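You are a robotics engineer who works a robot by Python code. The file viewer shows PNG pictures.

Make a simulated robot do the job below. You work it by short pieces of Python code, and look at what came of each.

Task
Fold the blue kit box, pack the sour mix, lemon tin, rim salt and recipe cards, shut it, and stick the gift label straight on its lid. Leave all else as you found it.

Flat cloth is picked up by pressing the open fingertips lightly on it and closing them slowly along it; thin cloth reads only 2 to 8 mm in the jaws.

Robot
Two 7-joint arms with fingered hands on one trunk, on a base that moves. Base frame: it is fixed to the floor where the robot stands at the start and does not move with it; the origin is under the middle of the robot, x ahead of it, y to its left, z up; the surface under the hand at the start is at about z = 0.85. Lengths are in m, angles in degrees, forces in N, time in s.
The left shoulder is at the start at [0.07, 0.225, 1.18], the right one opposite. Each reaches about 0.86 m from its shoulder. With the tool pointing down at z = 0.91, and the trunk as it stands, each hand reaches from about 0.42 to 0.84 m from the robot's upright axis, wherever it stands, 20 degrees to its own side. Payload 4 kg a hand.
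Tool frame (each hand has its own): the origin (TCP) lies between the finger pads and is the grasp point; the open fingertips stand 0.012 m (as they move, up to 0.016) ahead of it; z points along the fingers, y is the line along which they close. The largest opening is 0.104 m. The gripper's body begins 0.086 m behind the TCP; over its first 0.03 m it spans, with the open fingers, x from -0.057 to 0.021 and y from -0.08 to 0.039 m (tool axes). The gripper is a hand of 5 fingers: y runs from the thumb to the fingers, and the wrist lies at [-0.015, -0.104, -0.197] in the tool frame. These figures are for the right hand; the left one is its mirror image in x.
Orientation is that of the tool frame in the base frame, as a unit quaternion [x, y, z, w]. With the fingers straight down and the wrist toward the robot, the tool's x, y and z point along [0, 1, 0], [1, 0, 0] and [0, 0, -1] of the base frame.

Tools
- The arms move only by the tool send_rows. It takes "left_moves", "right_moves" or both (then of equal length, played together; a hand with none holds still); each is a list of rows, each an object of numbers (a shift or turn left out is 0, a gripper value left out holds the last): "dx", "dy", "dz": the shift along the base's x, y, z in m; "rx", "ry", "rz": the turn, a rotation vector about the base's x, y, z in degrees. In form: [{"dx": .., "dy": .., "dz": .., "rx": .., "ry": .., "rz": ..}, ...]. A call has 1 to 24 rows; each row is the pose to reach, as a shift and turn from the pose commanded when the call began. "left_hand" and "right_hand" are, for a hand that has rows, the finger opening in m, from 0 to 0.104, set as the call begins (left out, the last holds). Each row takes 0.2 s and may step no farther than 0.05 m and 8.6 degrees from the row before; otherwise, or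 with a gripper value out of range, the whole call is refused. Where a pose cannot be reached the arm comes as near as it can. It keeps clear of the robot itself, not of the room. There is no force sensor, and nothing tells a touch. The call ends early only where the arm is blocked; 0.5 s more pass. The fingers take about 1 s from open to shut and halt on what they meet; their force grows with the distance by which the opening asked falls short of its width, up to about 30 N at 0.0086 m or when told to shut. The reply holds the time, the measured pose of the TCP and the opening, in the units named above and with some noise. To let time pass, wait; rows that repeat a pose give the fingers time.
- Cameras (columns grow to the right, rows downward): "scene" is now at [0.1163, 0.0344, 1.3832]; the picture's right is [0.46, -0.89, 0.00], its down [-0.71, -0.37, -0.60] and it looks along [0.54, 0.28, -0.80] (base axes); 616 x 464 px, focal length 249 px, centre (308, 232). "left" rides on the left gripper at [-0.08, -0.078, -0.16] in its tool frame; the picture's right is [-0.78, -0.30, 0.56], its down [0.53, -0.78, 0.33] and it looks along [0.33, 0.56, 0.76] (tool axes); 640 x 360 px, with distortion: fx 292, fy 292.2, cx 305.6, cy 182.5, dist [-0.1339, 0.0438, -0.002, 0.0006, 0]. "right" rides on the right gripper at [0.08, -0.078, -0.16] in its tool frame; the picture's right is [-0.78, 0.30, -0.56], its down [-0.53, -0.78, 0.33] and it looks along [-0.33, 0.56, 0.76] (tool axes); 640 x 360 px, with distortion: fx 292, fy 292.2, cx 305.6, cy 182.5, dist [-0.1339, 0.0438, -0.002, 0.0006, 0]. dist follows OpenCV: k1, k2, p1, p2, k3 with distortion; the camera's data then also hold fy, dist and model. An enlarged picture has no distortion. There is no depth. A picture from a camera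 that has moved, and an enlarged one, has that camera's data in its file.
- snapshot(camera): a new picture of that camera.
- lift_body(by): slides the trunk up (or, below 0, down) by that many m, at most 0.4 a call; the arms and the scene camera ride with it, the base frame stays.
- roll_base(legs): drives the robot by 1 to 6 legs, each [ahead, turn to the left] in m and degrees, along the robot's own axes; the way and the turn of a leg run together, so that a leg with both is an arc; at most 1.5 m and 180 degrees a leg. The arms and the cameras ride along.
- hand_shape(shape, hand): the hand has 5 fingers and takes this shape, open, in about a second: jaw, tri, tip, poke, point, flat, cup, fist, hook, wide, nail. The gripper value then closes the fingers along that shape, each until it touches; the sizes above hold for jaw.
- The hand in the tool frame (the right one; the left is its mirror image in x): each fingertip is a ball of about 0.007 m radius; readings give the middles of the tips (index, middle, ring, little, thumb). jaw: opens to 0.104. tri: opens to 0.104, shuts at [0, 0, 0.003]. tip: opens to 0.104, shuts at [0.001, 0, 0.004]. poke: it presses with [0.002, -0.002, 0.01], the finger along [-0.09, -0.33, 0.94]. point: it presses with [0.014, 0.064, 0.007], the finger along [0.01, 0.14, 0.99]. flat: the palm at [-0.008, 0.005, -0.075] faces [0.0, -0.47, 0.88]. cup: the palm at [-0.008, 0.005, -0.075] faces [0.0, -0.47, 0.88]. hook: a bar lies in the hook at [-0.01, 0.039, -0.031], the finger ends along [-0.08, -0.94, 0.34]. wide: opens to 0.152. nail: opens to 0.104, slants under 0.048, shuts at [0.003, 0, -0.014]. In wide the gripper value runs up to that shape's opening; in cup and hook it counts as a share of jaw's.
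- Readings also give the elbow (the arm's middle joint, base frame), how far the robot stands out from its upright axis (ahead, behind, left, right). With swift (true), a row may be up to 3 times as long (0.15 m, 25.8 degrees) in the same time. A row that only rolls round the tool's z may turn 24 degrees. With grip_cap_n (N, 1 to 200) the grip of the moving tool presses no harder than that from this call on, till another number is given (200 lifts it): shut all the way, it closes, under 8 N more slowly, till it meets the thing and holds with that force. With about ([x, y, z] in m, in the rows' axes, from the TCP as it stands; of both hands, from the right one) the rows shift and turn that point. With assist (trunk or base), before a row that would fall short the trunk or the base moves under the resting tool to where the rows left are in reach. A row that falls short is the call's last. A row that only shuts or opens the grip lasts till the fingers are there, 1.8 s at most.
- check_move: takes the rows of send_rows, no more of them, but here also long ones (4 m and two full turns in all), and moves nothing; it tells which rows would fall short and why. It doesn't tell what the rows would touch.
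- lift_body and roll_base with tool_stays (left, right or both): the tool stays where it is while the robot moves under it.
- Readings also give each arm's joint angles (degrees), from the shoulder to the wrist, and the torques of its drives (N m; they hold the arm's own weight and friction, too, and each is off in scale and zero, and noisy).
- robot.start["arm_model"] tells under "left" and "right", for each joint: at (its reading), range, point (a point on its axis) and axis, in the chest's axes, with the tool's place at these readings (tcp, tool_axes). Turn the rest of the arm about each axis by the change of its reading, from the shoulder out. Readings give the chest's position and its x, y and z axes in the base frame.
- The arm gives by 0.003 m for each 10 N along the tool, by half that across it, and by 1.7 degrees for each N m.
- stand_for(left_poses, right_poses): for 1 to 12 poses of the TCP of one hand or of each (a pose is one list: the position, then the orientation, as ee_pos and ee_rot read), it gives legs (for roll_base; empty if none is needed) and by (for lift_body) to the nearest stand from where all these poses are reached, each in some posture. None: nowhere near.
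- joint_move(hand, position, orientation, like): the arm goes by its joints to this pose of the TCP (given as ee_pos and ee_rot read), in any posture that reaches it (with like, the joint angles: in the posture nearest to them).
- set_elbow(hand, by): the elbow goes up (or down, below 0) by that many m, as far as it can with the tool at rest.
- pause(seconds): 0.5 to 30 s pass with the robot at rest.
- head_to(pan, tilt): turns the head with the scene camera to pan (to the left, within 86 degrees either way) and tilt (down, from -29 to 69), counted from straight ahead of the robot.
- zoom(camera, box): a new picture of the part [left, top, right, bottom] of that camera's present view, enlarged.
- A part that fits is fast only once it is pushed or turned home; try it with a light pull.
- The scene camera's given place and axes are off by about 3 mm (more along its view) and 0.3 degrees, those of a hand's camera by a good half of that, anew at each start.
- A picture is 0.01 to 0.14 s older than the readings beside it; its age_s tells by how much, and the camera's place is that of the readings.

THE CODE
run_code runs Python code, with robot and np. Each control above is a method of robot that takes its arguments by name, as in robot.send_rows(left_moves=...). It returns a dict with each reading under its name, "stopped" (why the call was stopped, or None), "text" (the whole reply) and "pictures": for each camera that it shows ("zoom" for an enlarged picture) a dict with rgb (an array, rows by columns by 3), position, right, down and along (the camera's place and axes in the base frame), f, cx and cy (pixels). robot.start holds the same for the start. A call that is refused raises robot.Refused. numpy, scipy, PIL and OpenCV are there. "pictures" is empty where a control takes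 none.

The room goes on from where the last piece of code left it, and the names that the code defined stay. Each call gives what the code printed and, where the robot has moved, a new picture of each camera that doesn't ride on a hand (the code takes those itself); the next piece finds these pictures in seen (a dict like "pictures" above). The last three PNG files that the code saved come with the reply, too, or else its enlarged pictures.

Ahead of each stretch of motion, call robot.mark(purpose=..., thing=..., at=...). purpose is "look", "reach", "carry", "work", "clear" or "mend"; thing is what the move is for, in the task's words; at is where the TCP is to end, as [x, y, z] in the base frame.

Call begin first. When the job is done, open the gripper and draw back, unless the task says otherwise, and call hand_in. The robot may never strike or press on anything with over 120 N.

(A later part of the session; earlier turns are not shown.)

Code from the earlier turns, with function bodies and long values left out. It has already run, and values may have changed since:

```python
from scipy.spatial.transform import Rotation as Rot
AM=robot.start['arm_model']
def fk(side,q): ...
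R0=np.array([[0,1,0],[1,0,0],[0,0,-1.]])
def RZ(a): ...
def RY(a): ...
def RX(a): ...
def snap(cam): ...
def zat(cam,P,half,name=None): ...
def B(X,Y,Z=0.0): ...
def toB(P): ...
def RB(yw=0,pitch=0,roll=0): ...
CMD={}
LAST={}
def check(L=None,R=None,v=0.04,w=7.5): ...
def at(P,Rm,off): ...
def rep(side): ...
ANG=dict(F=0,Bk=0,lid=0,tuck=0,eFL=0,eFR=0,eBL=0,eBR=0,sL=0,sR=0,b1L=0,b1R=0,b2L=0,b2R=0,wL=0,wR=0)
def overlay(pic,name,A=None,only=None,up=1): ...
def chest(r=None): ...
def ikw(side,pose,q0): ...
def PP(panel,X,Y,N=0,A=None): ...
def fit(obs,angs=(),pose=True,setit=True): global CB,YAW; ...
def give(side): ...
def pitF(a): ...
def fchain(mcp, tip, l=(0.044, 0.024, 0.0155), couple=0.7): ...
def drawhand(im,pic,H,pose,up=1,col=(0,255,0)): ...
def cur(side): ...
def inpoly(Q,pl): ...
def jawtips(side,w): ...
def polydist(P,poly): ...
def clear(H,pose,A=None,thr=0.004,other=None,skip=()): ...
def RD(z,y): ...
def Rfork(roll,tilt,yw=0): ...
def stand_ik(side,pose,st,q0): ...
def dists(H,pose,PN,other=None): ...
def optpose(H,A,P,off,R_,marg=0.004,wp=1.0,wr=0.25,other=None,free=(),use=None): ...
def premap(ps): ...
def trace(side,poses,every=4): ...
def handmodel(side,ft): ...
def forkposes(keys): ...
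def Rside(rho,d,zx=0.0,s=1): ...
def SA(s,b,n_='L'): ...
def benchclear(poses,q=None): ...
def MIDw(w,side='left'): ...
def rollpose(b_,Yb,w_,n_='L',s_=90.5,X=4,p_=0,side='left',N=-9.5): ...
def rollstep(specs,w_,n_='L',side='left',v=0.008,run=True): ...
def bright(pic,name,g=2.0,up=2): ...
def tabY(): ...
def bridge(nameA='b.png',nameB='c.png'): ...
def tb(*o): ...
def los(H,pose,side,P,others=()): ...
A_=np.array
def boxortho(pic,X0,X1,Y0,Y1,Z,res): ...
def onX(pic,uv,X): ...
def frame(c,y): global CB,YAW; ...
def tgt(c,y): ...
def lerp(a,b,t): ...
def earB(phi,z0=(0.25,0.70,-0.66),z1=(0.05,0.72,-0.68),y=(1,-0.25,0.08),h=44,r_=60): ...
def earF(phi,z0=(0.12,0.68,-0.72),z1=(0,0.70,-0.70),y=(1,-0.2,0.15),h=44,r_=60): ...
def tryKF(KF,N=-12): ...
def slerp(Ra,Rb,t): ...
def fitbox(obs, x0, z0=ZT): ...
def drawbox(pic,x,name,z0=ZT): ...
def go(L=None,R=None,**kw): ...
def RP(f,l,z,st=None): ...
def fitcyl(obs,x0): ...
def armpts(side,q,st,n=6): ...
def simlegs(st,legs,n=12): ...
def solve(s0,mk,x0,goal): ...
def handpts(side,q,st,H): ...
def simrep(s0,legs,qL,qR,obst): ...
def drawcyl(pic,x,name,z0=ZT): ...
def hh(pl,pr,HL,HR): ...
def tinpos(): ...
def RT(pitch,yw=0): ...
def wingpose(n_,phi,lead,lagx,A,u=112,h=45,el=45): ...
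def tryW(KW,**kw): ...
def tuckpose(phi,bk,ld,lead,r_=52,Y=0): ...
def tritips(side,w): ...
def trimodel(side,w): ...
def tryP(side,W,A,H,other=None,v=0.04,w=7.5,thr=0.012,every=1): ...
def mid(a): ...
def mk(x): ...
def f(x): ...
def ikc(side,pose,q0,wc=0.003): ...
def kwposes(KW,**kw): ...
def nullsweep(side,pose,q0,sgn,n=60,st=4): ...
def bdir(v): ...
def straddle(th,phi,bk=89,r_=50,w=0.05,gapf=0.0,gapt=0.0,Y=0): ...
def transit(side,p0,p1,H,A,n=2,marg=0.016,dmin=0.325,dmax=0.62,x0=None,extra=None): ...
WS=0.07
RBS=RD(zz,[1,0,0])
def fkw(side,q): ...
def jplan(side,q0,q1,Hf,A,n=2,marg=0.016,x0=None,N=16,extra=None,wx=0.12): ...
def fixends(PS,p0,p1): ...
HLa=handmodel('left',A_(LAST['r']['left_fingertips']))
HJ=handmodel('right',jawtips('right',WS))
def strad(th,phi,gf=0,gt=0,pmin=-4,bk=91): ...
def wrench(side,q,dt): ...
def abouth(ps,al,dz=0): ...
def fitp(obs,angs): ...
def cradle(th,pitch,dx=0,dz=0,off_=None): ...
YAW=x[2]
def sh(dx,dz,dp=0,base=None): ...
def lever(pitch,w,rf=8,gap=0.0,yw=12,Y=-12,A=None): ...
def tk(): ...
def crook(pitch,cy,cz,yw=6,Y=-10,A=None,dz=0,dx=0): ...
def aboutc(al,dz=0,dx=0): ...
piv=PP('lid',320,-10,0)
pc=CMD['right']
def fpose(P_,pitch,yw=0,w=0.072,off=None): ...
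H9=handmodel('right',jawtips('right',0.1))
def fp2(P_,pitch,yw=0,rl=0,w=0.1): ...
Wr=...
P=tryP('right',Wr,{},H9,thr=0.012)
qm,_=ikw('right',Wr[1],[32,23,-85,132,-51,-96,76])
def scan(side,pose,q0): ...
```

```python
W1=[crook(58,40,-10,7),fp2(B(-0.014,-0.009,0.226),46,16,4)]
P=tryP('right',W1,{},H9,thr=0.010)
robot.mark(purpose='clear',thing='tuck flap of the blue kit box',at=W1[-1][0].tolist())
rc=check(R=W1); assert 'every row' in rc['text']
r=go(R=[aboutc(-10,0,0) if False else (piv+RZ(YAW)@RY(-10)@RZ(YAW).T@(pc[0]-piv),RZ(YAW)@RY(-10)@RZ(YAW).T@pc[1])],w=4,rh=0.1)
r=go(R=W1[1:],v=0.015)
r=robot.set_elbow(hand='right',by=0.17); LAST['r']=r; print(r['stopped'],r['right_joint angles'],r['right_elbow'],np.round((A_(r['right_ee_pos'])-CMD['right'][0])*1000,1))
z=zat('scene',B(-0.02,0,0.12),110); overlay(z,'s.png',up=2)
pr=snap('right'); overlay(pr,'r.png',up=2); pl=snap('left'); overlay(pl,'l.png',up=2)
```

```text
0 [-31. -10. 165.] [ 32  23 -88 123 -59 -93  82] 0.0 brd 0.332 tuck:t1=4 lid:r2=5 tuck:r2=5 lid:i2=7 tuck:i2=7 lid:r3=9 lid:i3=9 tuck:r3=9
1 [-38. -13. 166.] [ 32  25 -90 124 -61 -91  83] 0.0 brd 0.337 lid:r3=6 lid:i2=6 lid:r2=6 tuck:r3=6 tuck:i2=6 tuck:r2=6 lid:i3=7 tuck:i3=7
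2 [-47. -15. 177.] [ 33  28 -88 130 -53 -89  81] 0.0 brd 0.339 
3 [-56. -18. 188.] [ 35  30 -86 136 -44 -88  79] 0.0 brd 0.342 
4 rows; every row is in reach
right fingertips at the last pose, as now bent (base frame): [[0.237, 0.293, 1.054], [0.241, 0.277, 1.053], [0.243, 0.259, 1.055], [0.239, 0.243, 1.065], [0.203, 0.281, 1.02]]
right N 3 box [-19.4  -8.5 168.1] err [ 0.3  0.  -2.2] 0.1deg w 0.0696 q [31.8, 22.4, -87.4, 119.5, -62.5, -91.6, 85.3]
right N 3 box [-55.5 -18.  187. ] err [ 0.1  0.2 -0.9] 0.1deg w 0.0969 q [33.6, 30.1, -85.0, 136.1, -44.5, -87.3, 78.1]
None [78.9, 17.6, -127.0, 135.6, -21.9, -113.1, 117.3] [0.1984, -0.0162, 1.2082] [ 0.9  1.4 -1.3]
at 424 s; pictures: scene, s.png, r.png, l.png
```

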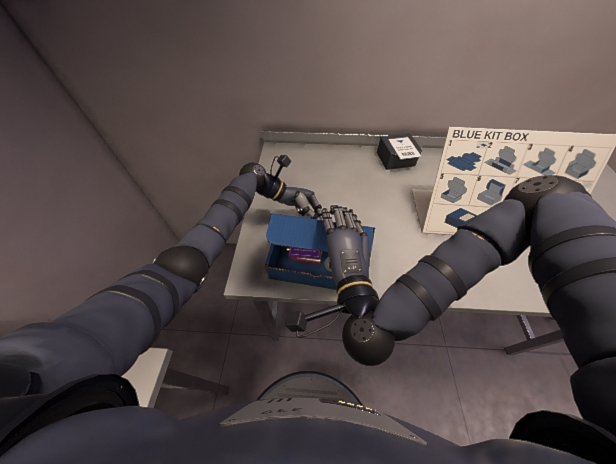

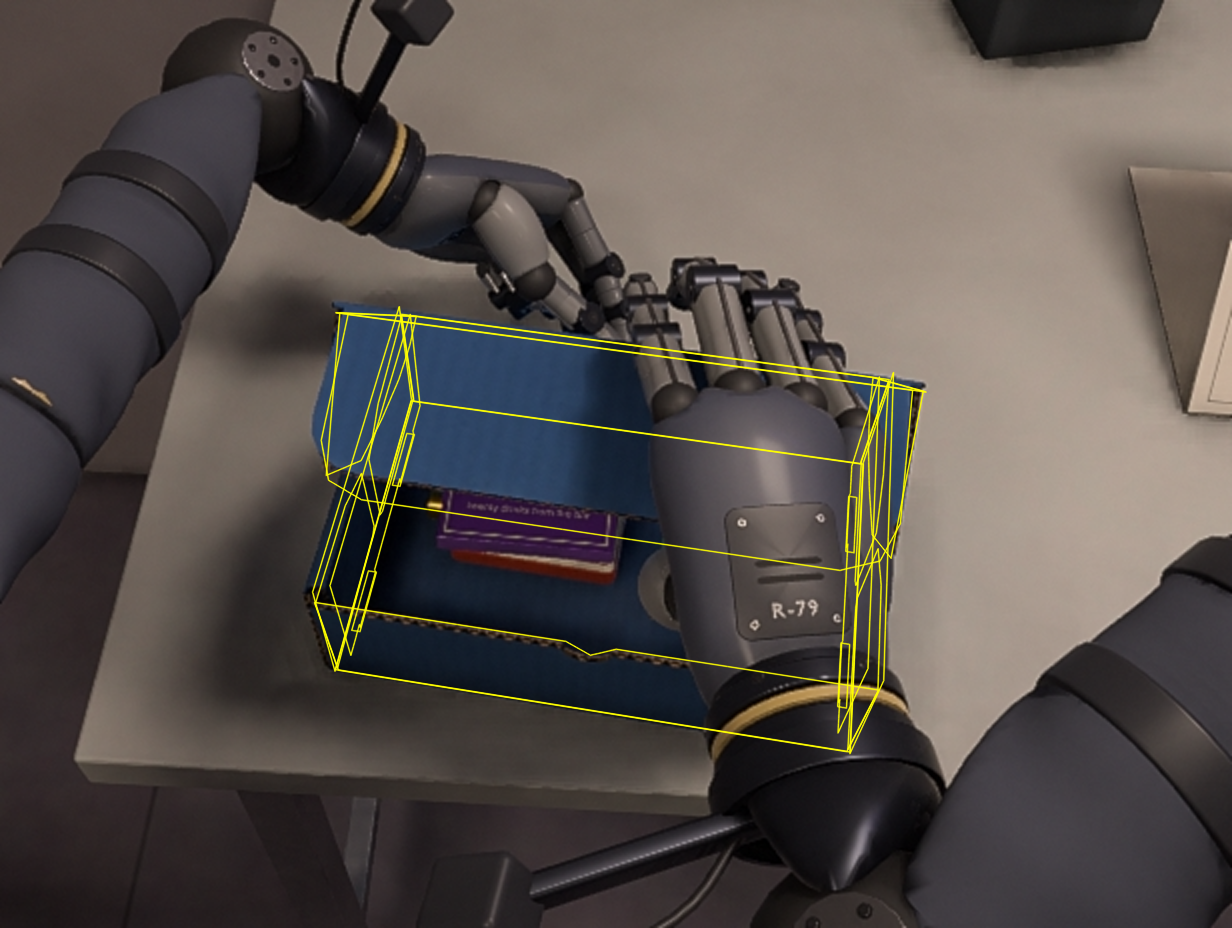

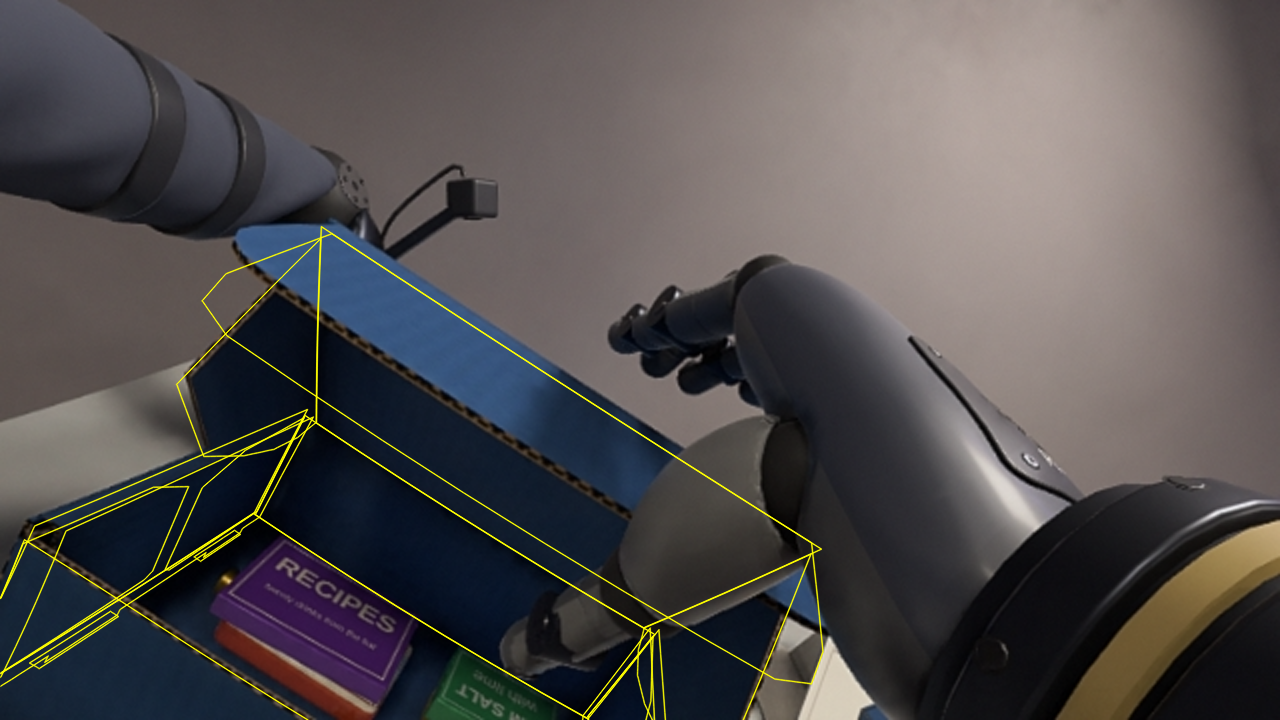

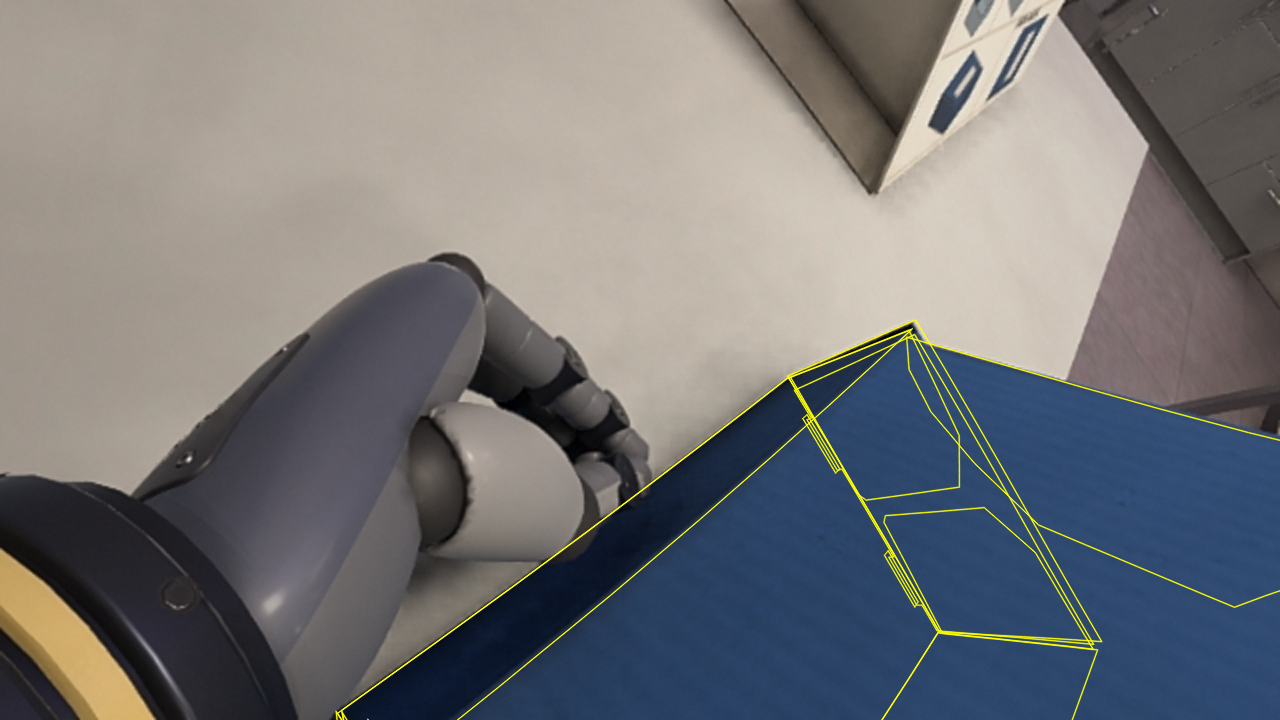

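```python
ANG.update(tuck=57)
obs=[(z,A_([334,304])/2,'lid',(320,115)),(z,A_([925,384])/2,'lid',(320,-115)),(z,A_([314,603])/2,'F',(-160,123)),(z,A_([335,670])/2,'base',(-82.2,124.5)),(z,A_([590,659])/2,'F',(-149,0)),
(pr,A_([190,373])/2,'wL',(289.3,184)),(pr,A_([328,222])/2,'lid',(320,115)),(pl,A_([788,377])/2,'base',(82.2,-124.5)),(pl,A_([905,332])/2,'Bk',(160,-123)),(pr,A_([270,281])/2,'tuck',(392.6,90)),(z,A_([363,480])/2,'tuck',(392.6,90))]
fit(obs,('Bk','lid','tuck','wL','F'))
W2=[fp2(B(-0.022,-0.008,0.234),34,14,7),fp2(B(-0.018,-0.005,0.240),20,9,8),fp2(B(0.004,-0.002,0.240),9,3,5),fp2(B(0.034,0,0.234),3,0,0)]
P=tryP('right',W2,{},H9,thr=0.014)
rc=check(R=W2)
print('backstop gap',clear(HLa,(A_(LAST['r']['left_ee_pos']),CMD['left'][1]),ANG,0.02))
```

```text
pose [ 0.2729  0.2991 -1.2605] {'Bk': np.float64(91.7), 'lid': np.float64(35.8), 'tuck': np.float64(59.3), 'wL': np.float64(87.9), 'F': np.float64(86.6)} res [ 1.6 -0.9  1.3 -1.9  0.7  1.   0.6  0.6  0.6 -0.8 -1.4  1.8  0.7  0.
 -0.7  0.   2.4 -1.2 -4.2 -0.4 -2.  -2.4]
0 [-64. -17. 198.] [  79   20 -120  140  -13 -111  115] 0.0 brd 0.346 
1 [-71. -16. 207.] [  87   16 -119  140    4 -111  124] 1.1 brd 0.349 
2 [-72. -14. 216.] [  73   21  -99  140    6 -110  105] 1.1 brd 0.350 
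3 [-72. -11. 225.] [  70   22  -88  140   16 -111  101] 0.5 brd 0.351 
4 [-61.  -7. 231.] [  73   21  -84  137   26 -111  101] 0.0 brd 0.345 
5 [-47.  -4. 235.] [  75   20  -81  130   36 -111  100] 0.0 brd 0.338 
6 [-23.  -0. 235.] [  77   17  -78  122   42 -111   95] 0.0 brd 0.325 
7 rows; every row is in reach
right fingertips at the last pose, as now bent (base frame): [[0.307, 0.305, 1.087], [0.307, 0.288, 1.086], [0.308, 0.272, 1.09], [0.304, 0.256, 1.107], [0.192, 0.301, 1.082]]
backstop gap Bk:t2=6 Bk:t3=7 Bk:m3=9 lid:t3=9 lid:t2=9 Bk:t1=13 Bk:i3=13 lid:t1=13
at 424 s; pictures: scene
```

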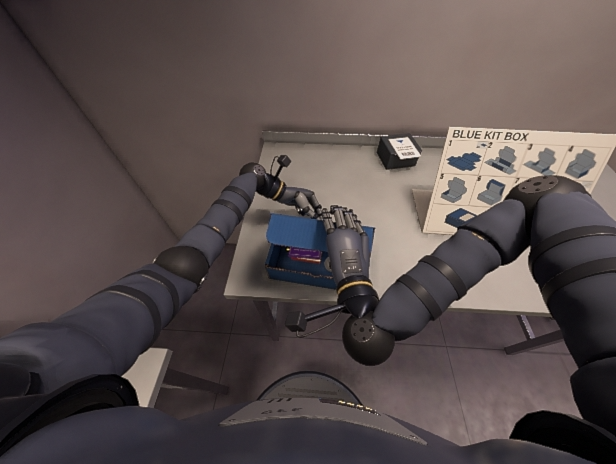

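```python
W2=[fp2(B(-0.016,-0.008,0.234),34,13,5),fp2(B(-0.012,-0.005,0.240),20,8,6),fp2(B(0.008,-0.002,0.240),9,3,4),fp2(B(0.034,0,0.234),2,0,0)]
RT=54
def strad(th,phi,gf=0,gt=0,pmin=-2,bk=91.7,dx=0,dz=0):
    ps,A,pitch,a,tip=straddle(th,phi,bk,r_=RT,gapf=gf,gapt=gt,w=WS)
    if pitch<pmin:
        Pt=ps[0]+ps[1]@[0,-0.008-WS/2,0.003]; ps=at(Pt,RB(0,pmin),[0,-0.008-WS/2,0.003])
    print(th,phi,'TCP',np.round(toB(ps[0])*1000),'pitch %.0f a %.0f'%(pitch,a),'tip',np.round(tip),clear(HJ,ps,A,0.01))
    return (ps[0]+RZ(YAW)@[dx,0,dz],ps[1])
S0=strad(52.5,59,10,5); S1=[strad(51,68,8),strad(46,77,4,dz=-0.001),strad(41,86,1,dx=0.003,dz=-0.002)]
bsL=(CMD['left'][0]+RZ(YAW)@[-0.006,-0.006,0],RBS)
rc=check(R=W2+[S0]+S1); assert 'every row' in rc['text']
robot.mark(purpose='reach',thing='tuck flap of the blue kit box',at=S0[0].tolist())
r=go(R=W2,L=[bsL])
r=go(R=[S0],rh=WS,v=0.012)
pr0=snap('right'); overlay(pr0,'r0.png',up=2)
robot.mark(purpose='work',thing='tuck flap of the blue kit box',at=S1[-1][0].tolist())
r=go(R=S1,v=0.010)
A={'lid':180-91.7-41,'tuck':86}
z=zat('scene',B(-0.02,0,0.10),110); overlay(z,'s.png',A,up=2)
pr=snap('right'); overlay(pr,'r.png',A,up=2); pl=snap('left'); overlay(pl,'l.png',A,up=2)
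rep('left');rep('right')
```

```text
52.5 59 TCP [-30.  -0. 214.] pitch -10 a 23 tip [-90.  -0. 196.] tuck:t3=5
51 68 TCP [-32.  -0. 196.] pitch -3 a 28 tip [-90.  -0. 181.] tuck:t3=0 lid:i3=8 lid:m3=8
46 77 TCP [-39.  -0. 177.] pitch 2 a 36 tip [-93.  -0. 155.] tuck:t3=0 lid:i3=4 lid:m3=4 lid:r3=7
41 86 TCP [-43.   0. 159.] pitch 7 a 45 tip [-92.  -0. 131.] tuck:t3=0 lid:i3=1 lid:m3=1 lid:r3=4
9 rows; every row is in reach
right fingertips at the last pose, as now bent (base frame): [[0.291, 0.305, 1.012], [0.291, 0.288, 1.011], [0.291, 0.272, 1.015], [0.286, 0.256, 1.033], [0.176, 0.301, 1.0]]
left N 7 box [91.6 11.  50.4] err [-1.  -0.2  0.4] 0.3deg w 0.0001 q [43.7, 7.8, -28.4, 50.4, 75.8, -77.0, 7.5]
right N 7 box [-24.1   0.8 236. ] err [-1.   0.9 -0. ] 0.3deg w 0.0969 q [87.3, 18.4, -86.7, 120.6, 51.0, -103.5, 101.5]
right N 2 box [-29.    0.4 213.3] err [ 0.6  0.4 -0.3] 0.2deg w 0.0654 q [85.2, 19.0, -88.0, 119.7, 51.8, -101.1, 101.6]
right N 6 box [-40.2  -0.  156.9] err [-0.4 -0.   0.3] 0.2deg w 0.0708 q [79.6, 16.8, -98.3, 123.0, 34.7, -102.5, 109.4]
left tips box [[94.9, 3.5, 47.7], [89.7, 10.4, 50.2]] tool [[-0.0026, 0.007, 0.0046], [-0.0001, -0.0011, 0.0016]] tq [17.13, -0.72, 2.48, 6.58, 1.03, 0.18, -0.09]
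right tips box [[1.5, 6.2, 158.1], [-84.0, 0.1, 147.8]] tool [[0.0061, 0.0416, 0.0038], [0.0003, -0.0446, 0.0038]] tq [12.48, -0.22, 5.66, 0.46, -0.83, -0.39, -0.08]
at 428 s; pictures: scene, s.png, r.png, l.png
```

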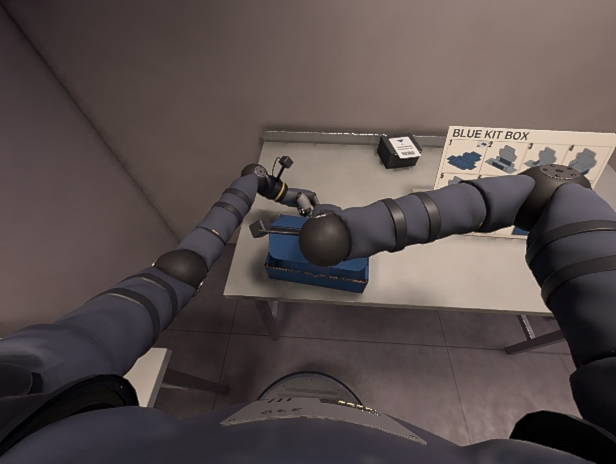

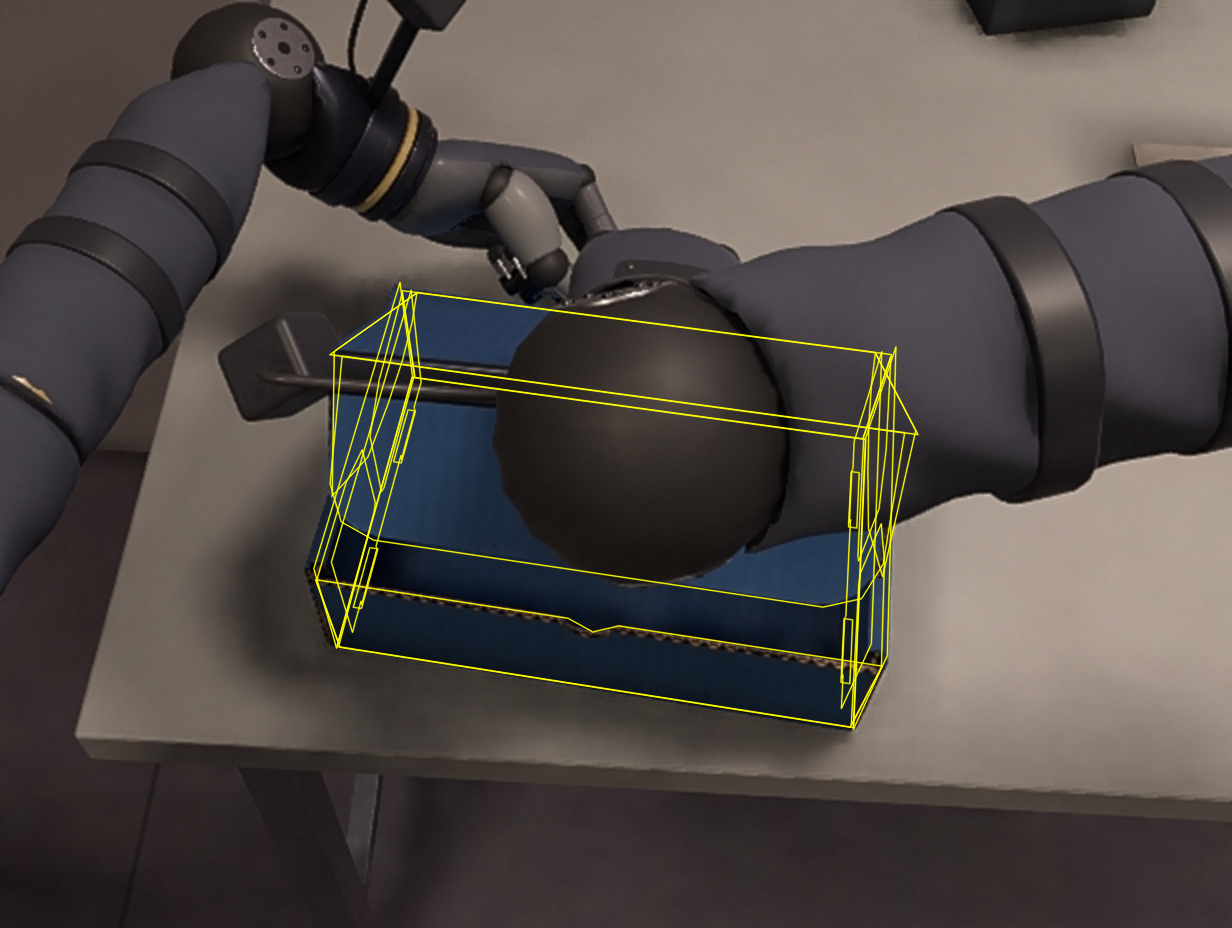

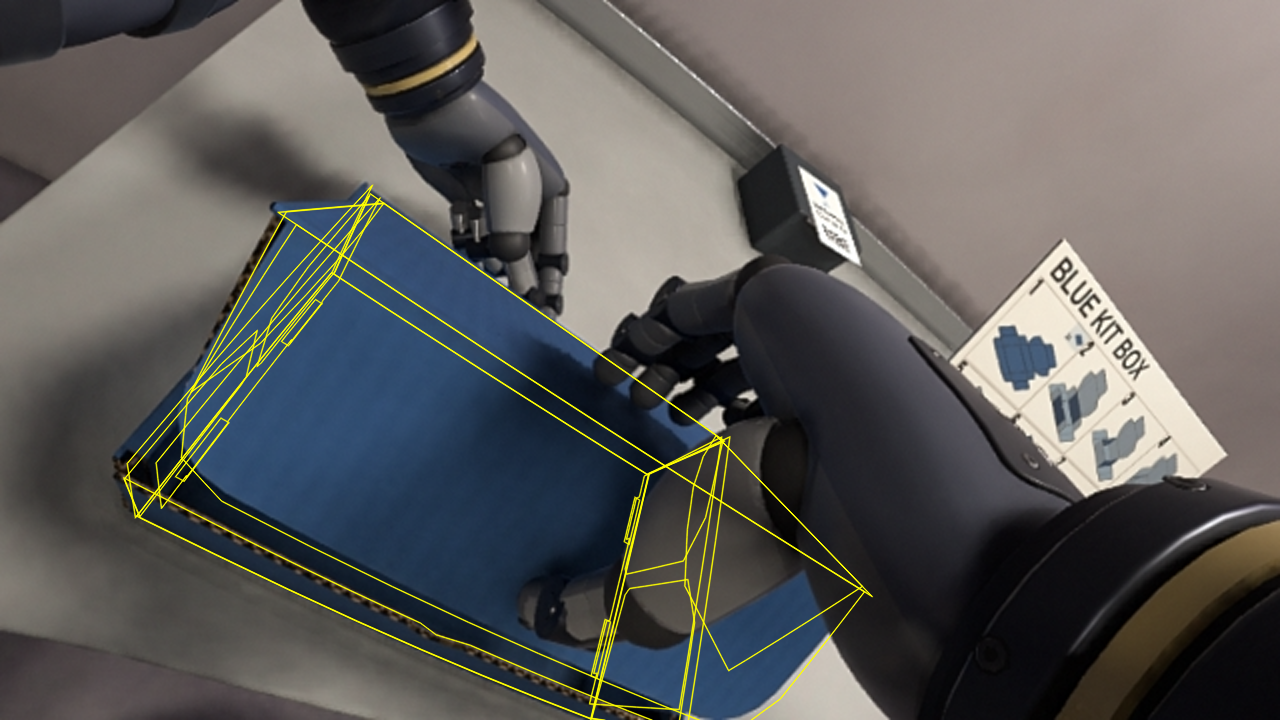

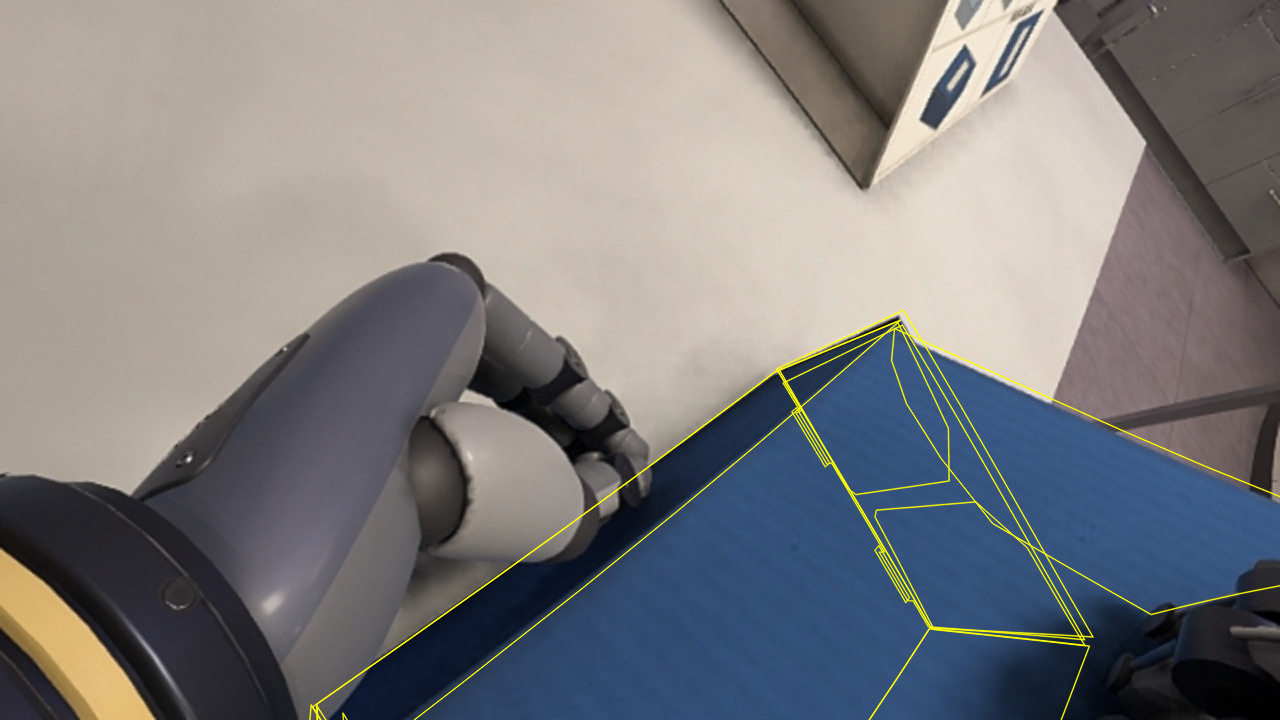

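```python
S2=[strad(35,94,0,dx=0.003,dz=-0.002),strad(30,100.5,0,dx=0.003,dz=-0.002)]
rc=check(R=S2,v=0.01); assert 'every row' in rc['text']
r=go(R=S2,v=0.008)
A={'lid':180-91.7-30,'tuck':100.5}
z=zat('scene',B(-0.06,0,0.09),95); overlay(z,'s.png',A,up=2,only=('F','tuck','lid'))
pr=snap('right'); overlay(pr,'r.png',A,up=2,only=('F','tuck','lid'))
zr=zat('right',B(-0.085,0.075,0.085),110); overlay(zr,'r2.png',A,up=2,only=('F','tuck','lid')); pl=snap('left')
rep('left');rep('right')
```

```text
35 94 TCP [-45.  -0. 140.] pitch 13 a 52 tip [-89.   0. 107.] lid:i3=0 lid:m3=0 tuck:t3=0 lid:r3=3
30 100.5 TCP [-45.   0. 126.] pitch 18 a 58 tip [-83.  -0.  89.] lid:i3=0 lid:m3=0 tuck:t3=0 lid:r3=3
4 rows; every row is in reach
right fingertips at the last pose, as now bent (base frame): [[0.273, 0.305, 0.985], [0.273, 0.288, 0.985], [0.271, 0.272, 0.989], [0.269, 0.256, 1.002], [0.191, 0.301, 0.959]]
right N 5 box [-43.1   0.4 125.3] err [-1.2  0.4  1.4] 0.5deg w 0.0707 q [76.9, 13.0, -109.1, 123.2, 19.1, -106.9, 116.8]
left tips box [[94.7, 3.7, 47.9], [89.5, 10.6, 50.4]] tool [[-0.0026, 0.007, 0.0046], [-0.0001, -0.0011, 0.0016]] tq [17.04, -1.0, 2.68, 6.74, 0.98, 0.18, -0.05]
right tips box [[-2.3, 6.7, 134.3], [-83.1, 0.7, 109.3]] tool [[0.0061, 0.0416, 0.0038], [0.0005, -0.0429, 0.0031]] tq [13.43, -0.31, 5.14, 0.28, -0.91, -0.52, -0.01]
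at 430 s; pictures: scene, s.png, r.png, r2.png
```

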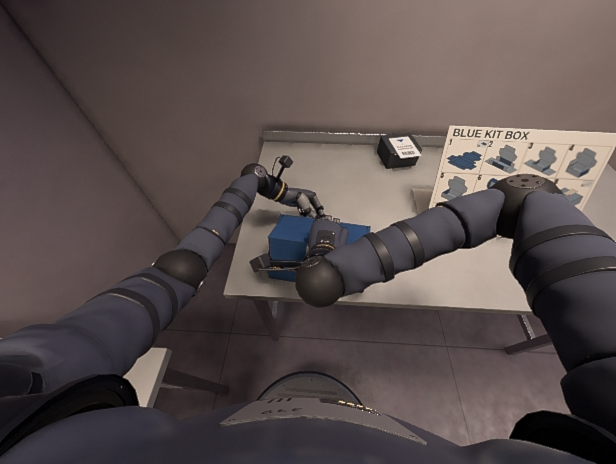

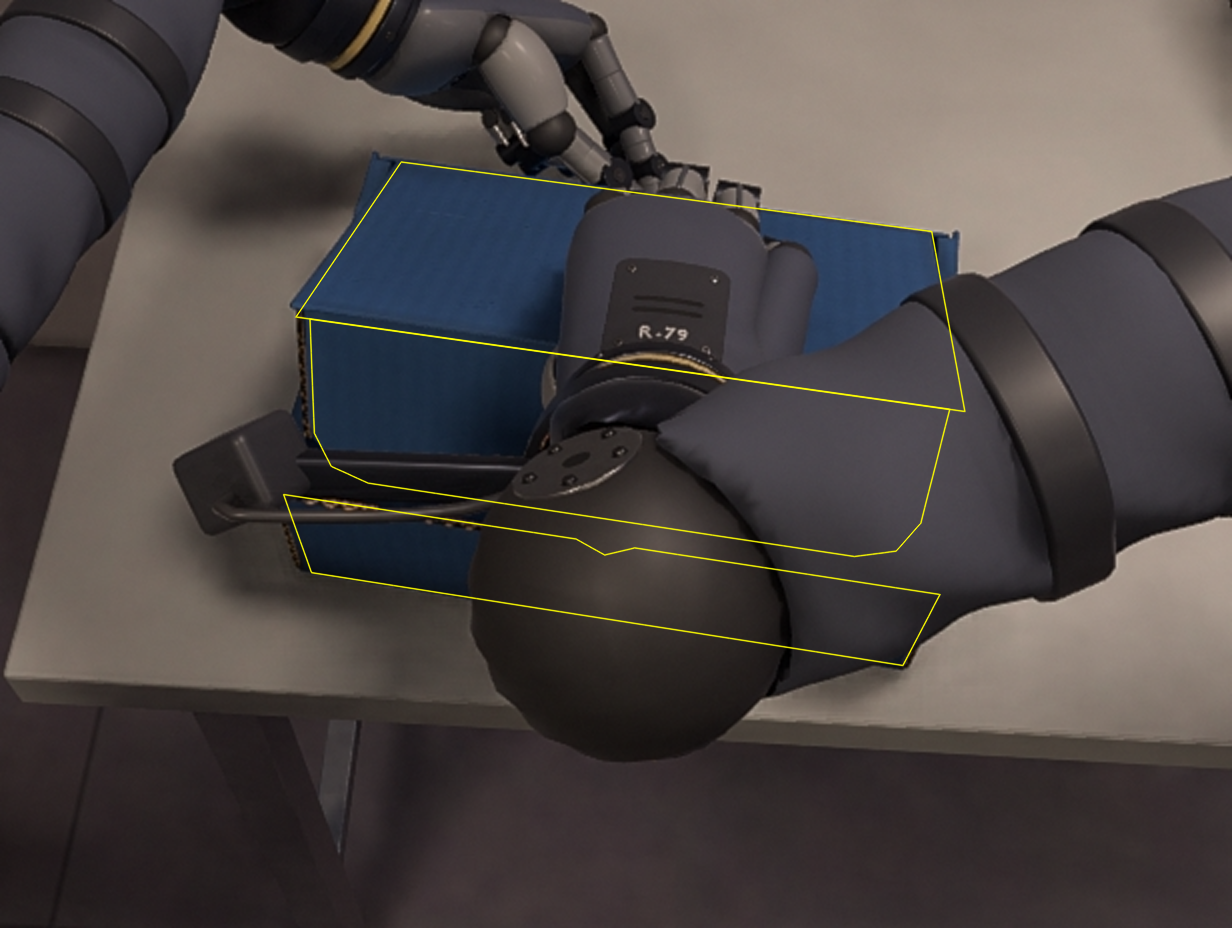

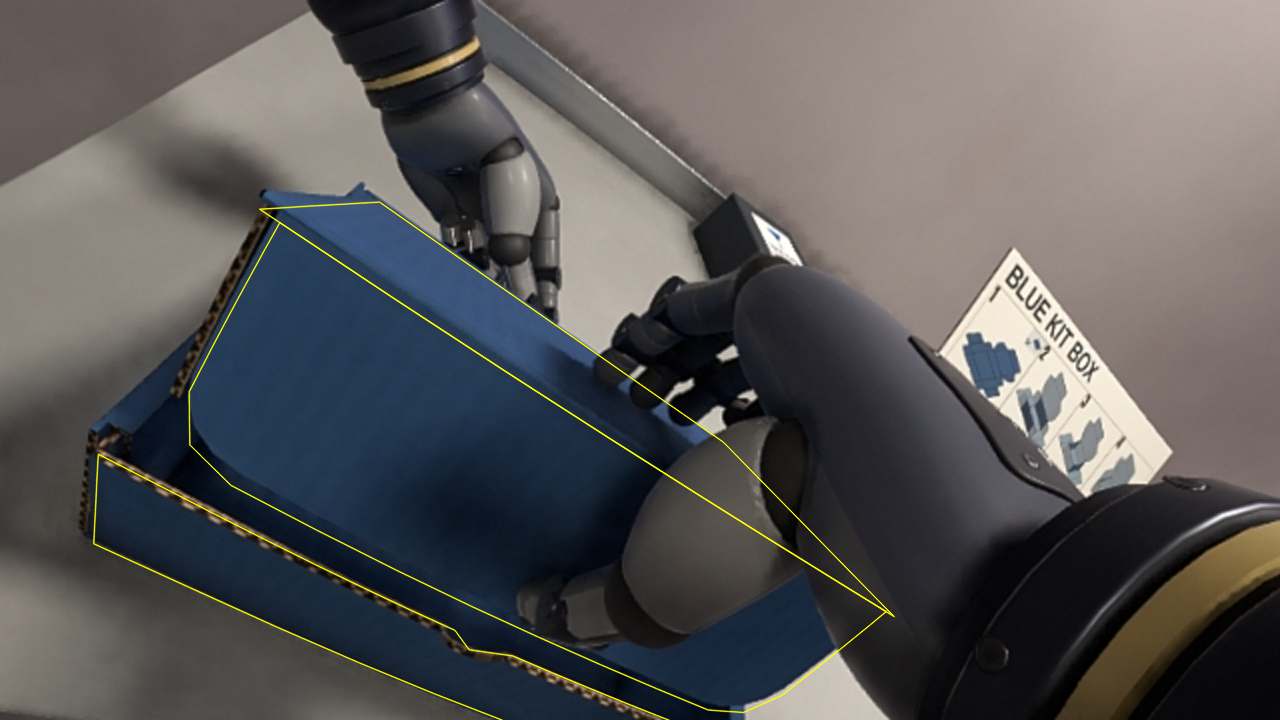

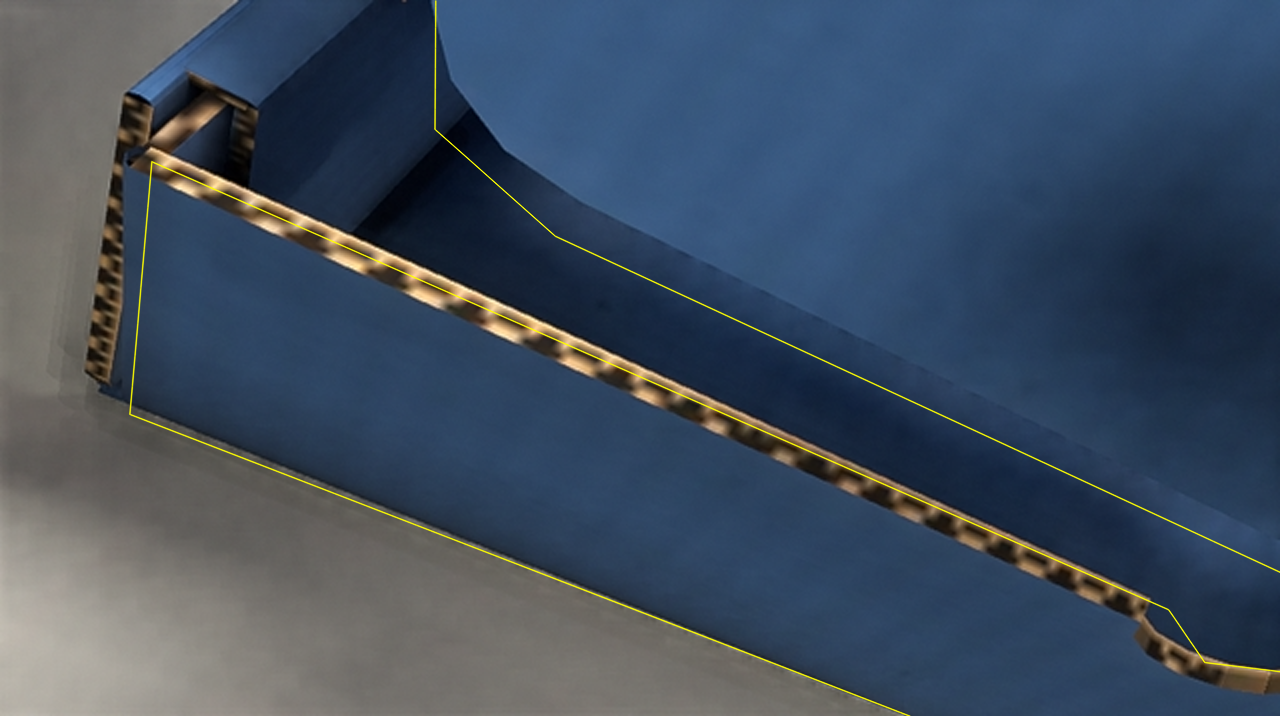

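```python
S3=[strad(27,102,0,dx=0.001,dz=-0.002),strad(22.5,100,0,dx=0.001,dz=-0.002)]
rc=check(R=S3,v=0.006); assert 'every row' in rc['text']
r=go(R=S3,v=0.006)
A={'lid':180-91.7-23,'tuck':100.5}
pr=snap('right'); overlay(pr,'r.png',A,up=2,only=('F','tuck','lid'))
zr=zat('right',B(-0.085,0.075,0.085),110); bright(zr,'r2.png',1.5,2); pl=snap('left'); overlay(pl,'l.png',A,up=2)
rep('left');rep('right')
```

```text
27 102 TCP [-46.  -0. 119.] pitch 21 a 60 tip [-81.   0.  80.] lid:i3=0 lid:m3=0 tuck:t3=0 lid:r3=3
22.5 100 TCP [-51.   0. 109.] pitch 26 a 58 tip [-84.  -0.  68.] lid:i3=0 lid:m3=0 tuck:t3=0 lid:r3=3 F:t3=6
4 rows; every row is in reach
right fingertips at the last pose, as now bent (base frame): [[0.264, 0.306, 0.974], [0.263, 0.289, 0.974], [0.261, 0.273, 0.977], [0.257, 0.257, 0.99], [0.186, 0.301, 0.938]]
right N 4 box [-50.    0.7 108.6] err [-0.5  0.7  1.2] 0.3deg w 0.0719 q [74.5, 9.2, -116.7, 122.0, 9.3, -112.3, 121.8]
left tips box [[94.8, 3.6, 47.8], [89.6, 10.5, 50.3]] tool [[-0.0026, 0.007, 0.0046], [-0.0001, -0.0011, 0.0016]] tq [16.84, -0.99, 2.83, 6.56, 1.01, 0.19, -0.06]
right tips box [[-9.5, 6.1, 124.0], [-87.3, 1.0, 87.2]] tool [[0.0052, 0.0432, 0.0037], [0.0005, -0.0429, 0.0031]] tq [11.6, -0.41, 4.79, 2.16, -0.7, -0.58, -0.12]
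at 431 s; pictures: scene, r.png, r2.png, l.png
```

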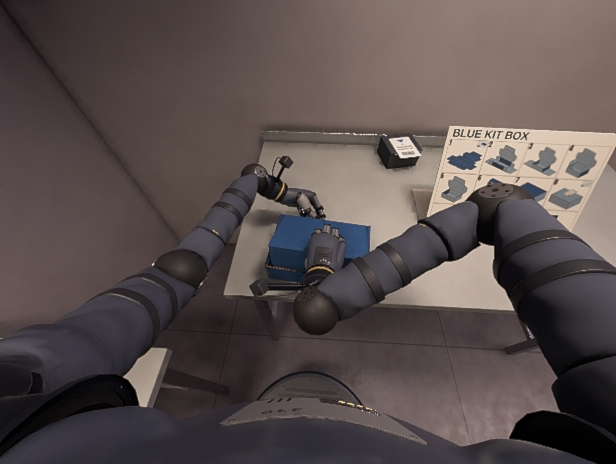

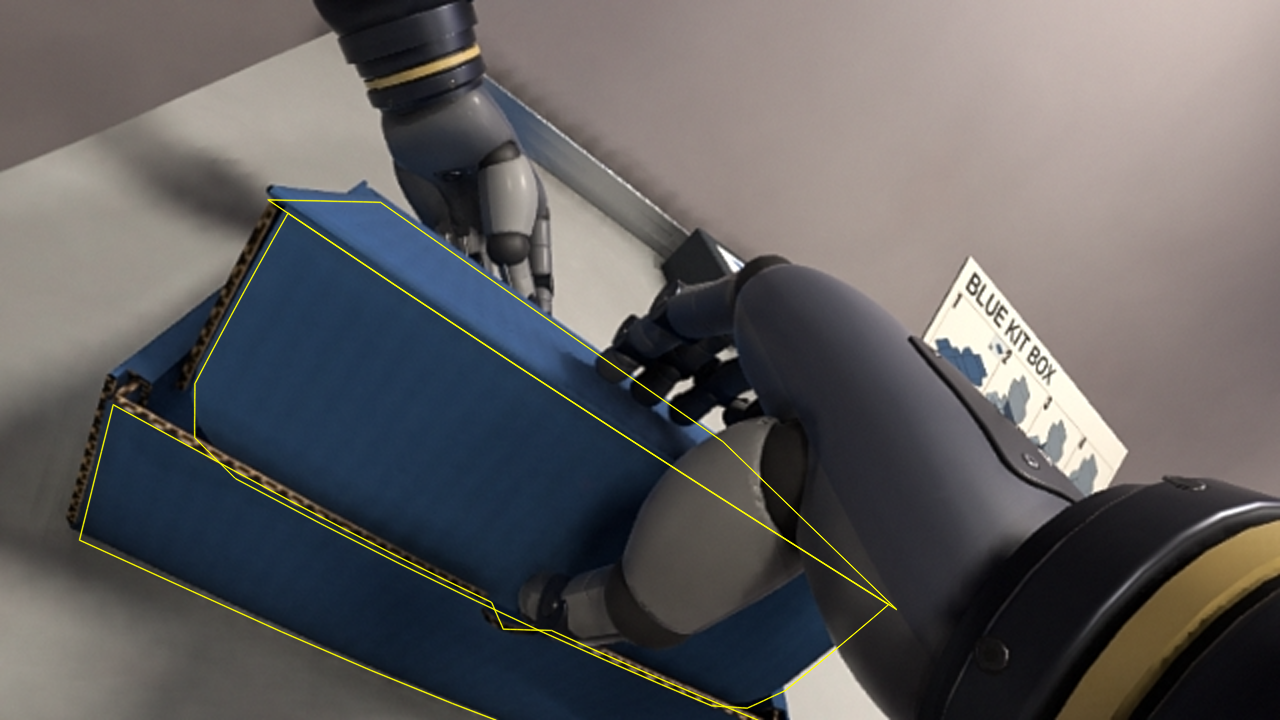

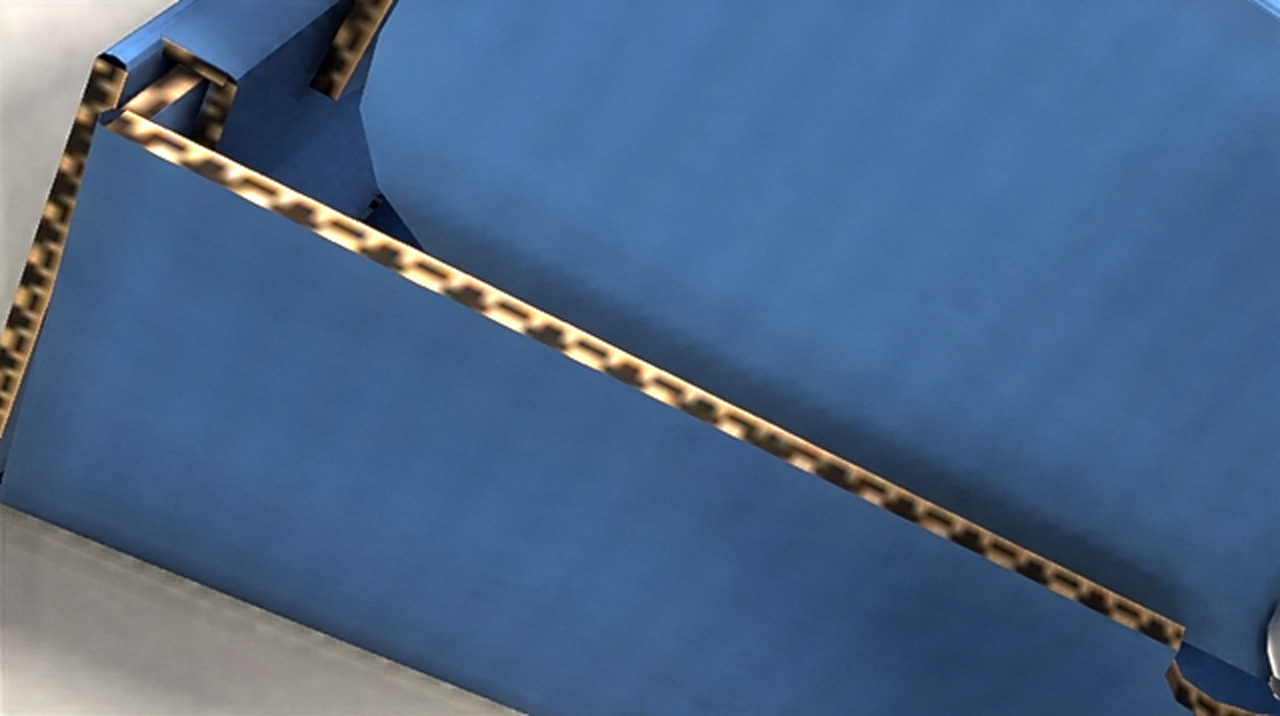

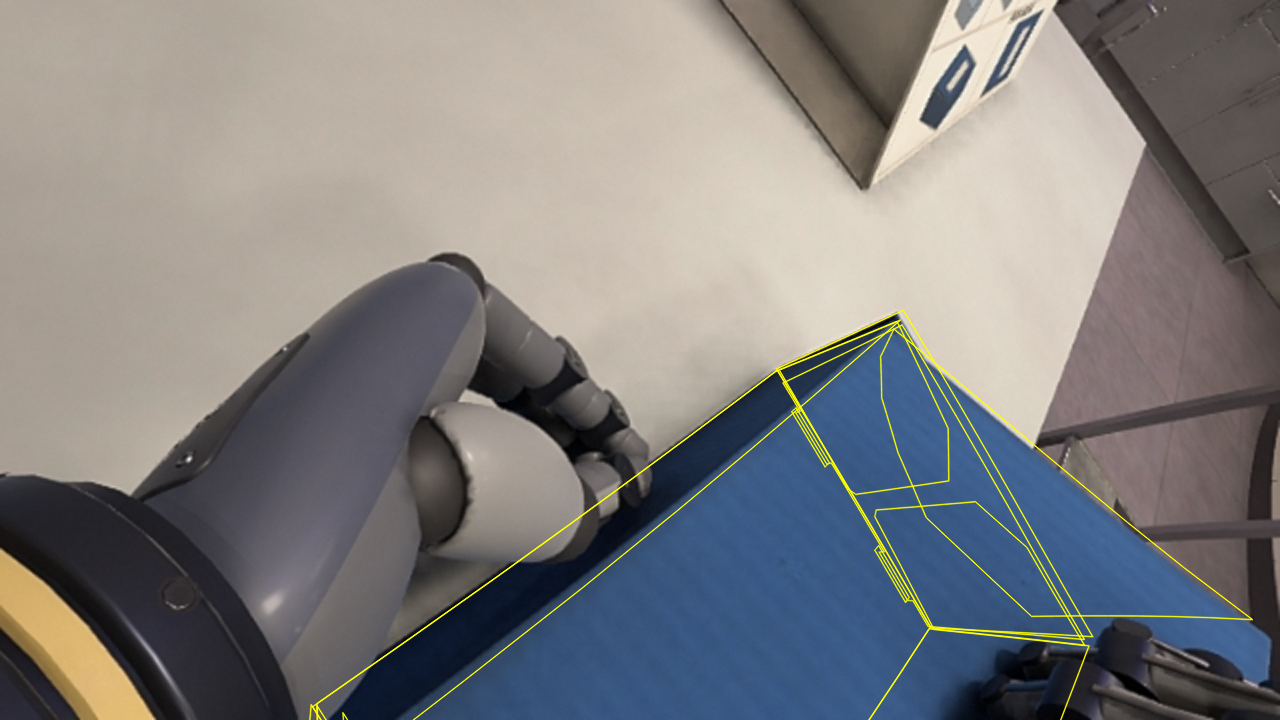

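```python
def lidpress(th,pitch,u=101,dz=0):
    A={'lid':180-91.7-th}; return at(PP('lid',160+u,0,-8.6,A)+[0,0,dz],RB(0,pitch),[0,0.007+WS/2,0.004]),A
S4=[]
for th,pt,dz in ((19,21,-0.002),(14,14,-0.003),(7,6,-0.003)):
    ps,A=lidpress(th,pt,dz=dz); S4.append(ps); print(th,np.round(toB(ps[0])*1000),clear(HJ,ps,{**A,'tuck':90+th*0.5},0.012))
rc=check(R=S4,v=0.008); assert 'every row' in rc['text']
robot.mark(purpose='work',thing='lid of the blue kit box',at=S4[-1][0].tolist())
r=go(R=S4,v=0.007)
A={'lid':180-91.7-7,'tuck':94}
pr=snap('right'); overlay(pr,'r.png',A,up=2,only=('F','tuck','lid'))
z=zat('scene',B(-0.02,0,0.08),100); overlay(z,'s.png',A,up=2,only=('F','lid')); pl=snap('left'); overlay(pl,'l.png',A,up=2,only=('Bk','lid'))
rep('right')
```

```text
19 [-53.  -0. 106.] lid:i3=-2 lid:m3=-2 lid:r3=2 tuck:t3=5 F:t3=7 lid:i2=12
14 [-58.  -0. 101.] lid:m3=-3 lid:i3=-3 lid:r3=1 F:t3=10 lid:m2=11 lid:i2=11 tuck:t3=11
7 [-61.  -0.  95.] lid:m3=-3 lid:i3=-3 lid:r3=1 lid:m2=11 lid:i2=11
3 rows; every row is in reach
right fingertips at the last pose, as now bent (base frame): [[0.255, 0.306, 0.947], [0.255, 0.289, 0.947], [0.253, 0.273, 0.951], [0.254, 0.257, 0.964], [0.17, 0.302, 0.939]]
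right N 3 box [-61.    0.3  97. ] err [0.4 0.3 1.7] 0.5deg w 0.0712 q [74.1, 14.9, -105.6, 121.1, 27.6, -101.0, 114.5]
right tips box [[-18.9, 6.4, 97.6], [-102.4, 0.6, 89.2]] tool [[0.0062, 0.0419, 0.0039], [0.0002, -0.042, 0.0032]] tq [11.2, -0.21, 5.3, 2.52, 0.14, -0.1, -0.08]
at 432 s; pictures: scene, r.png, s.png, l.png
```

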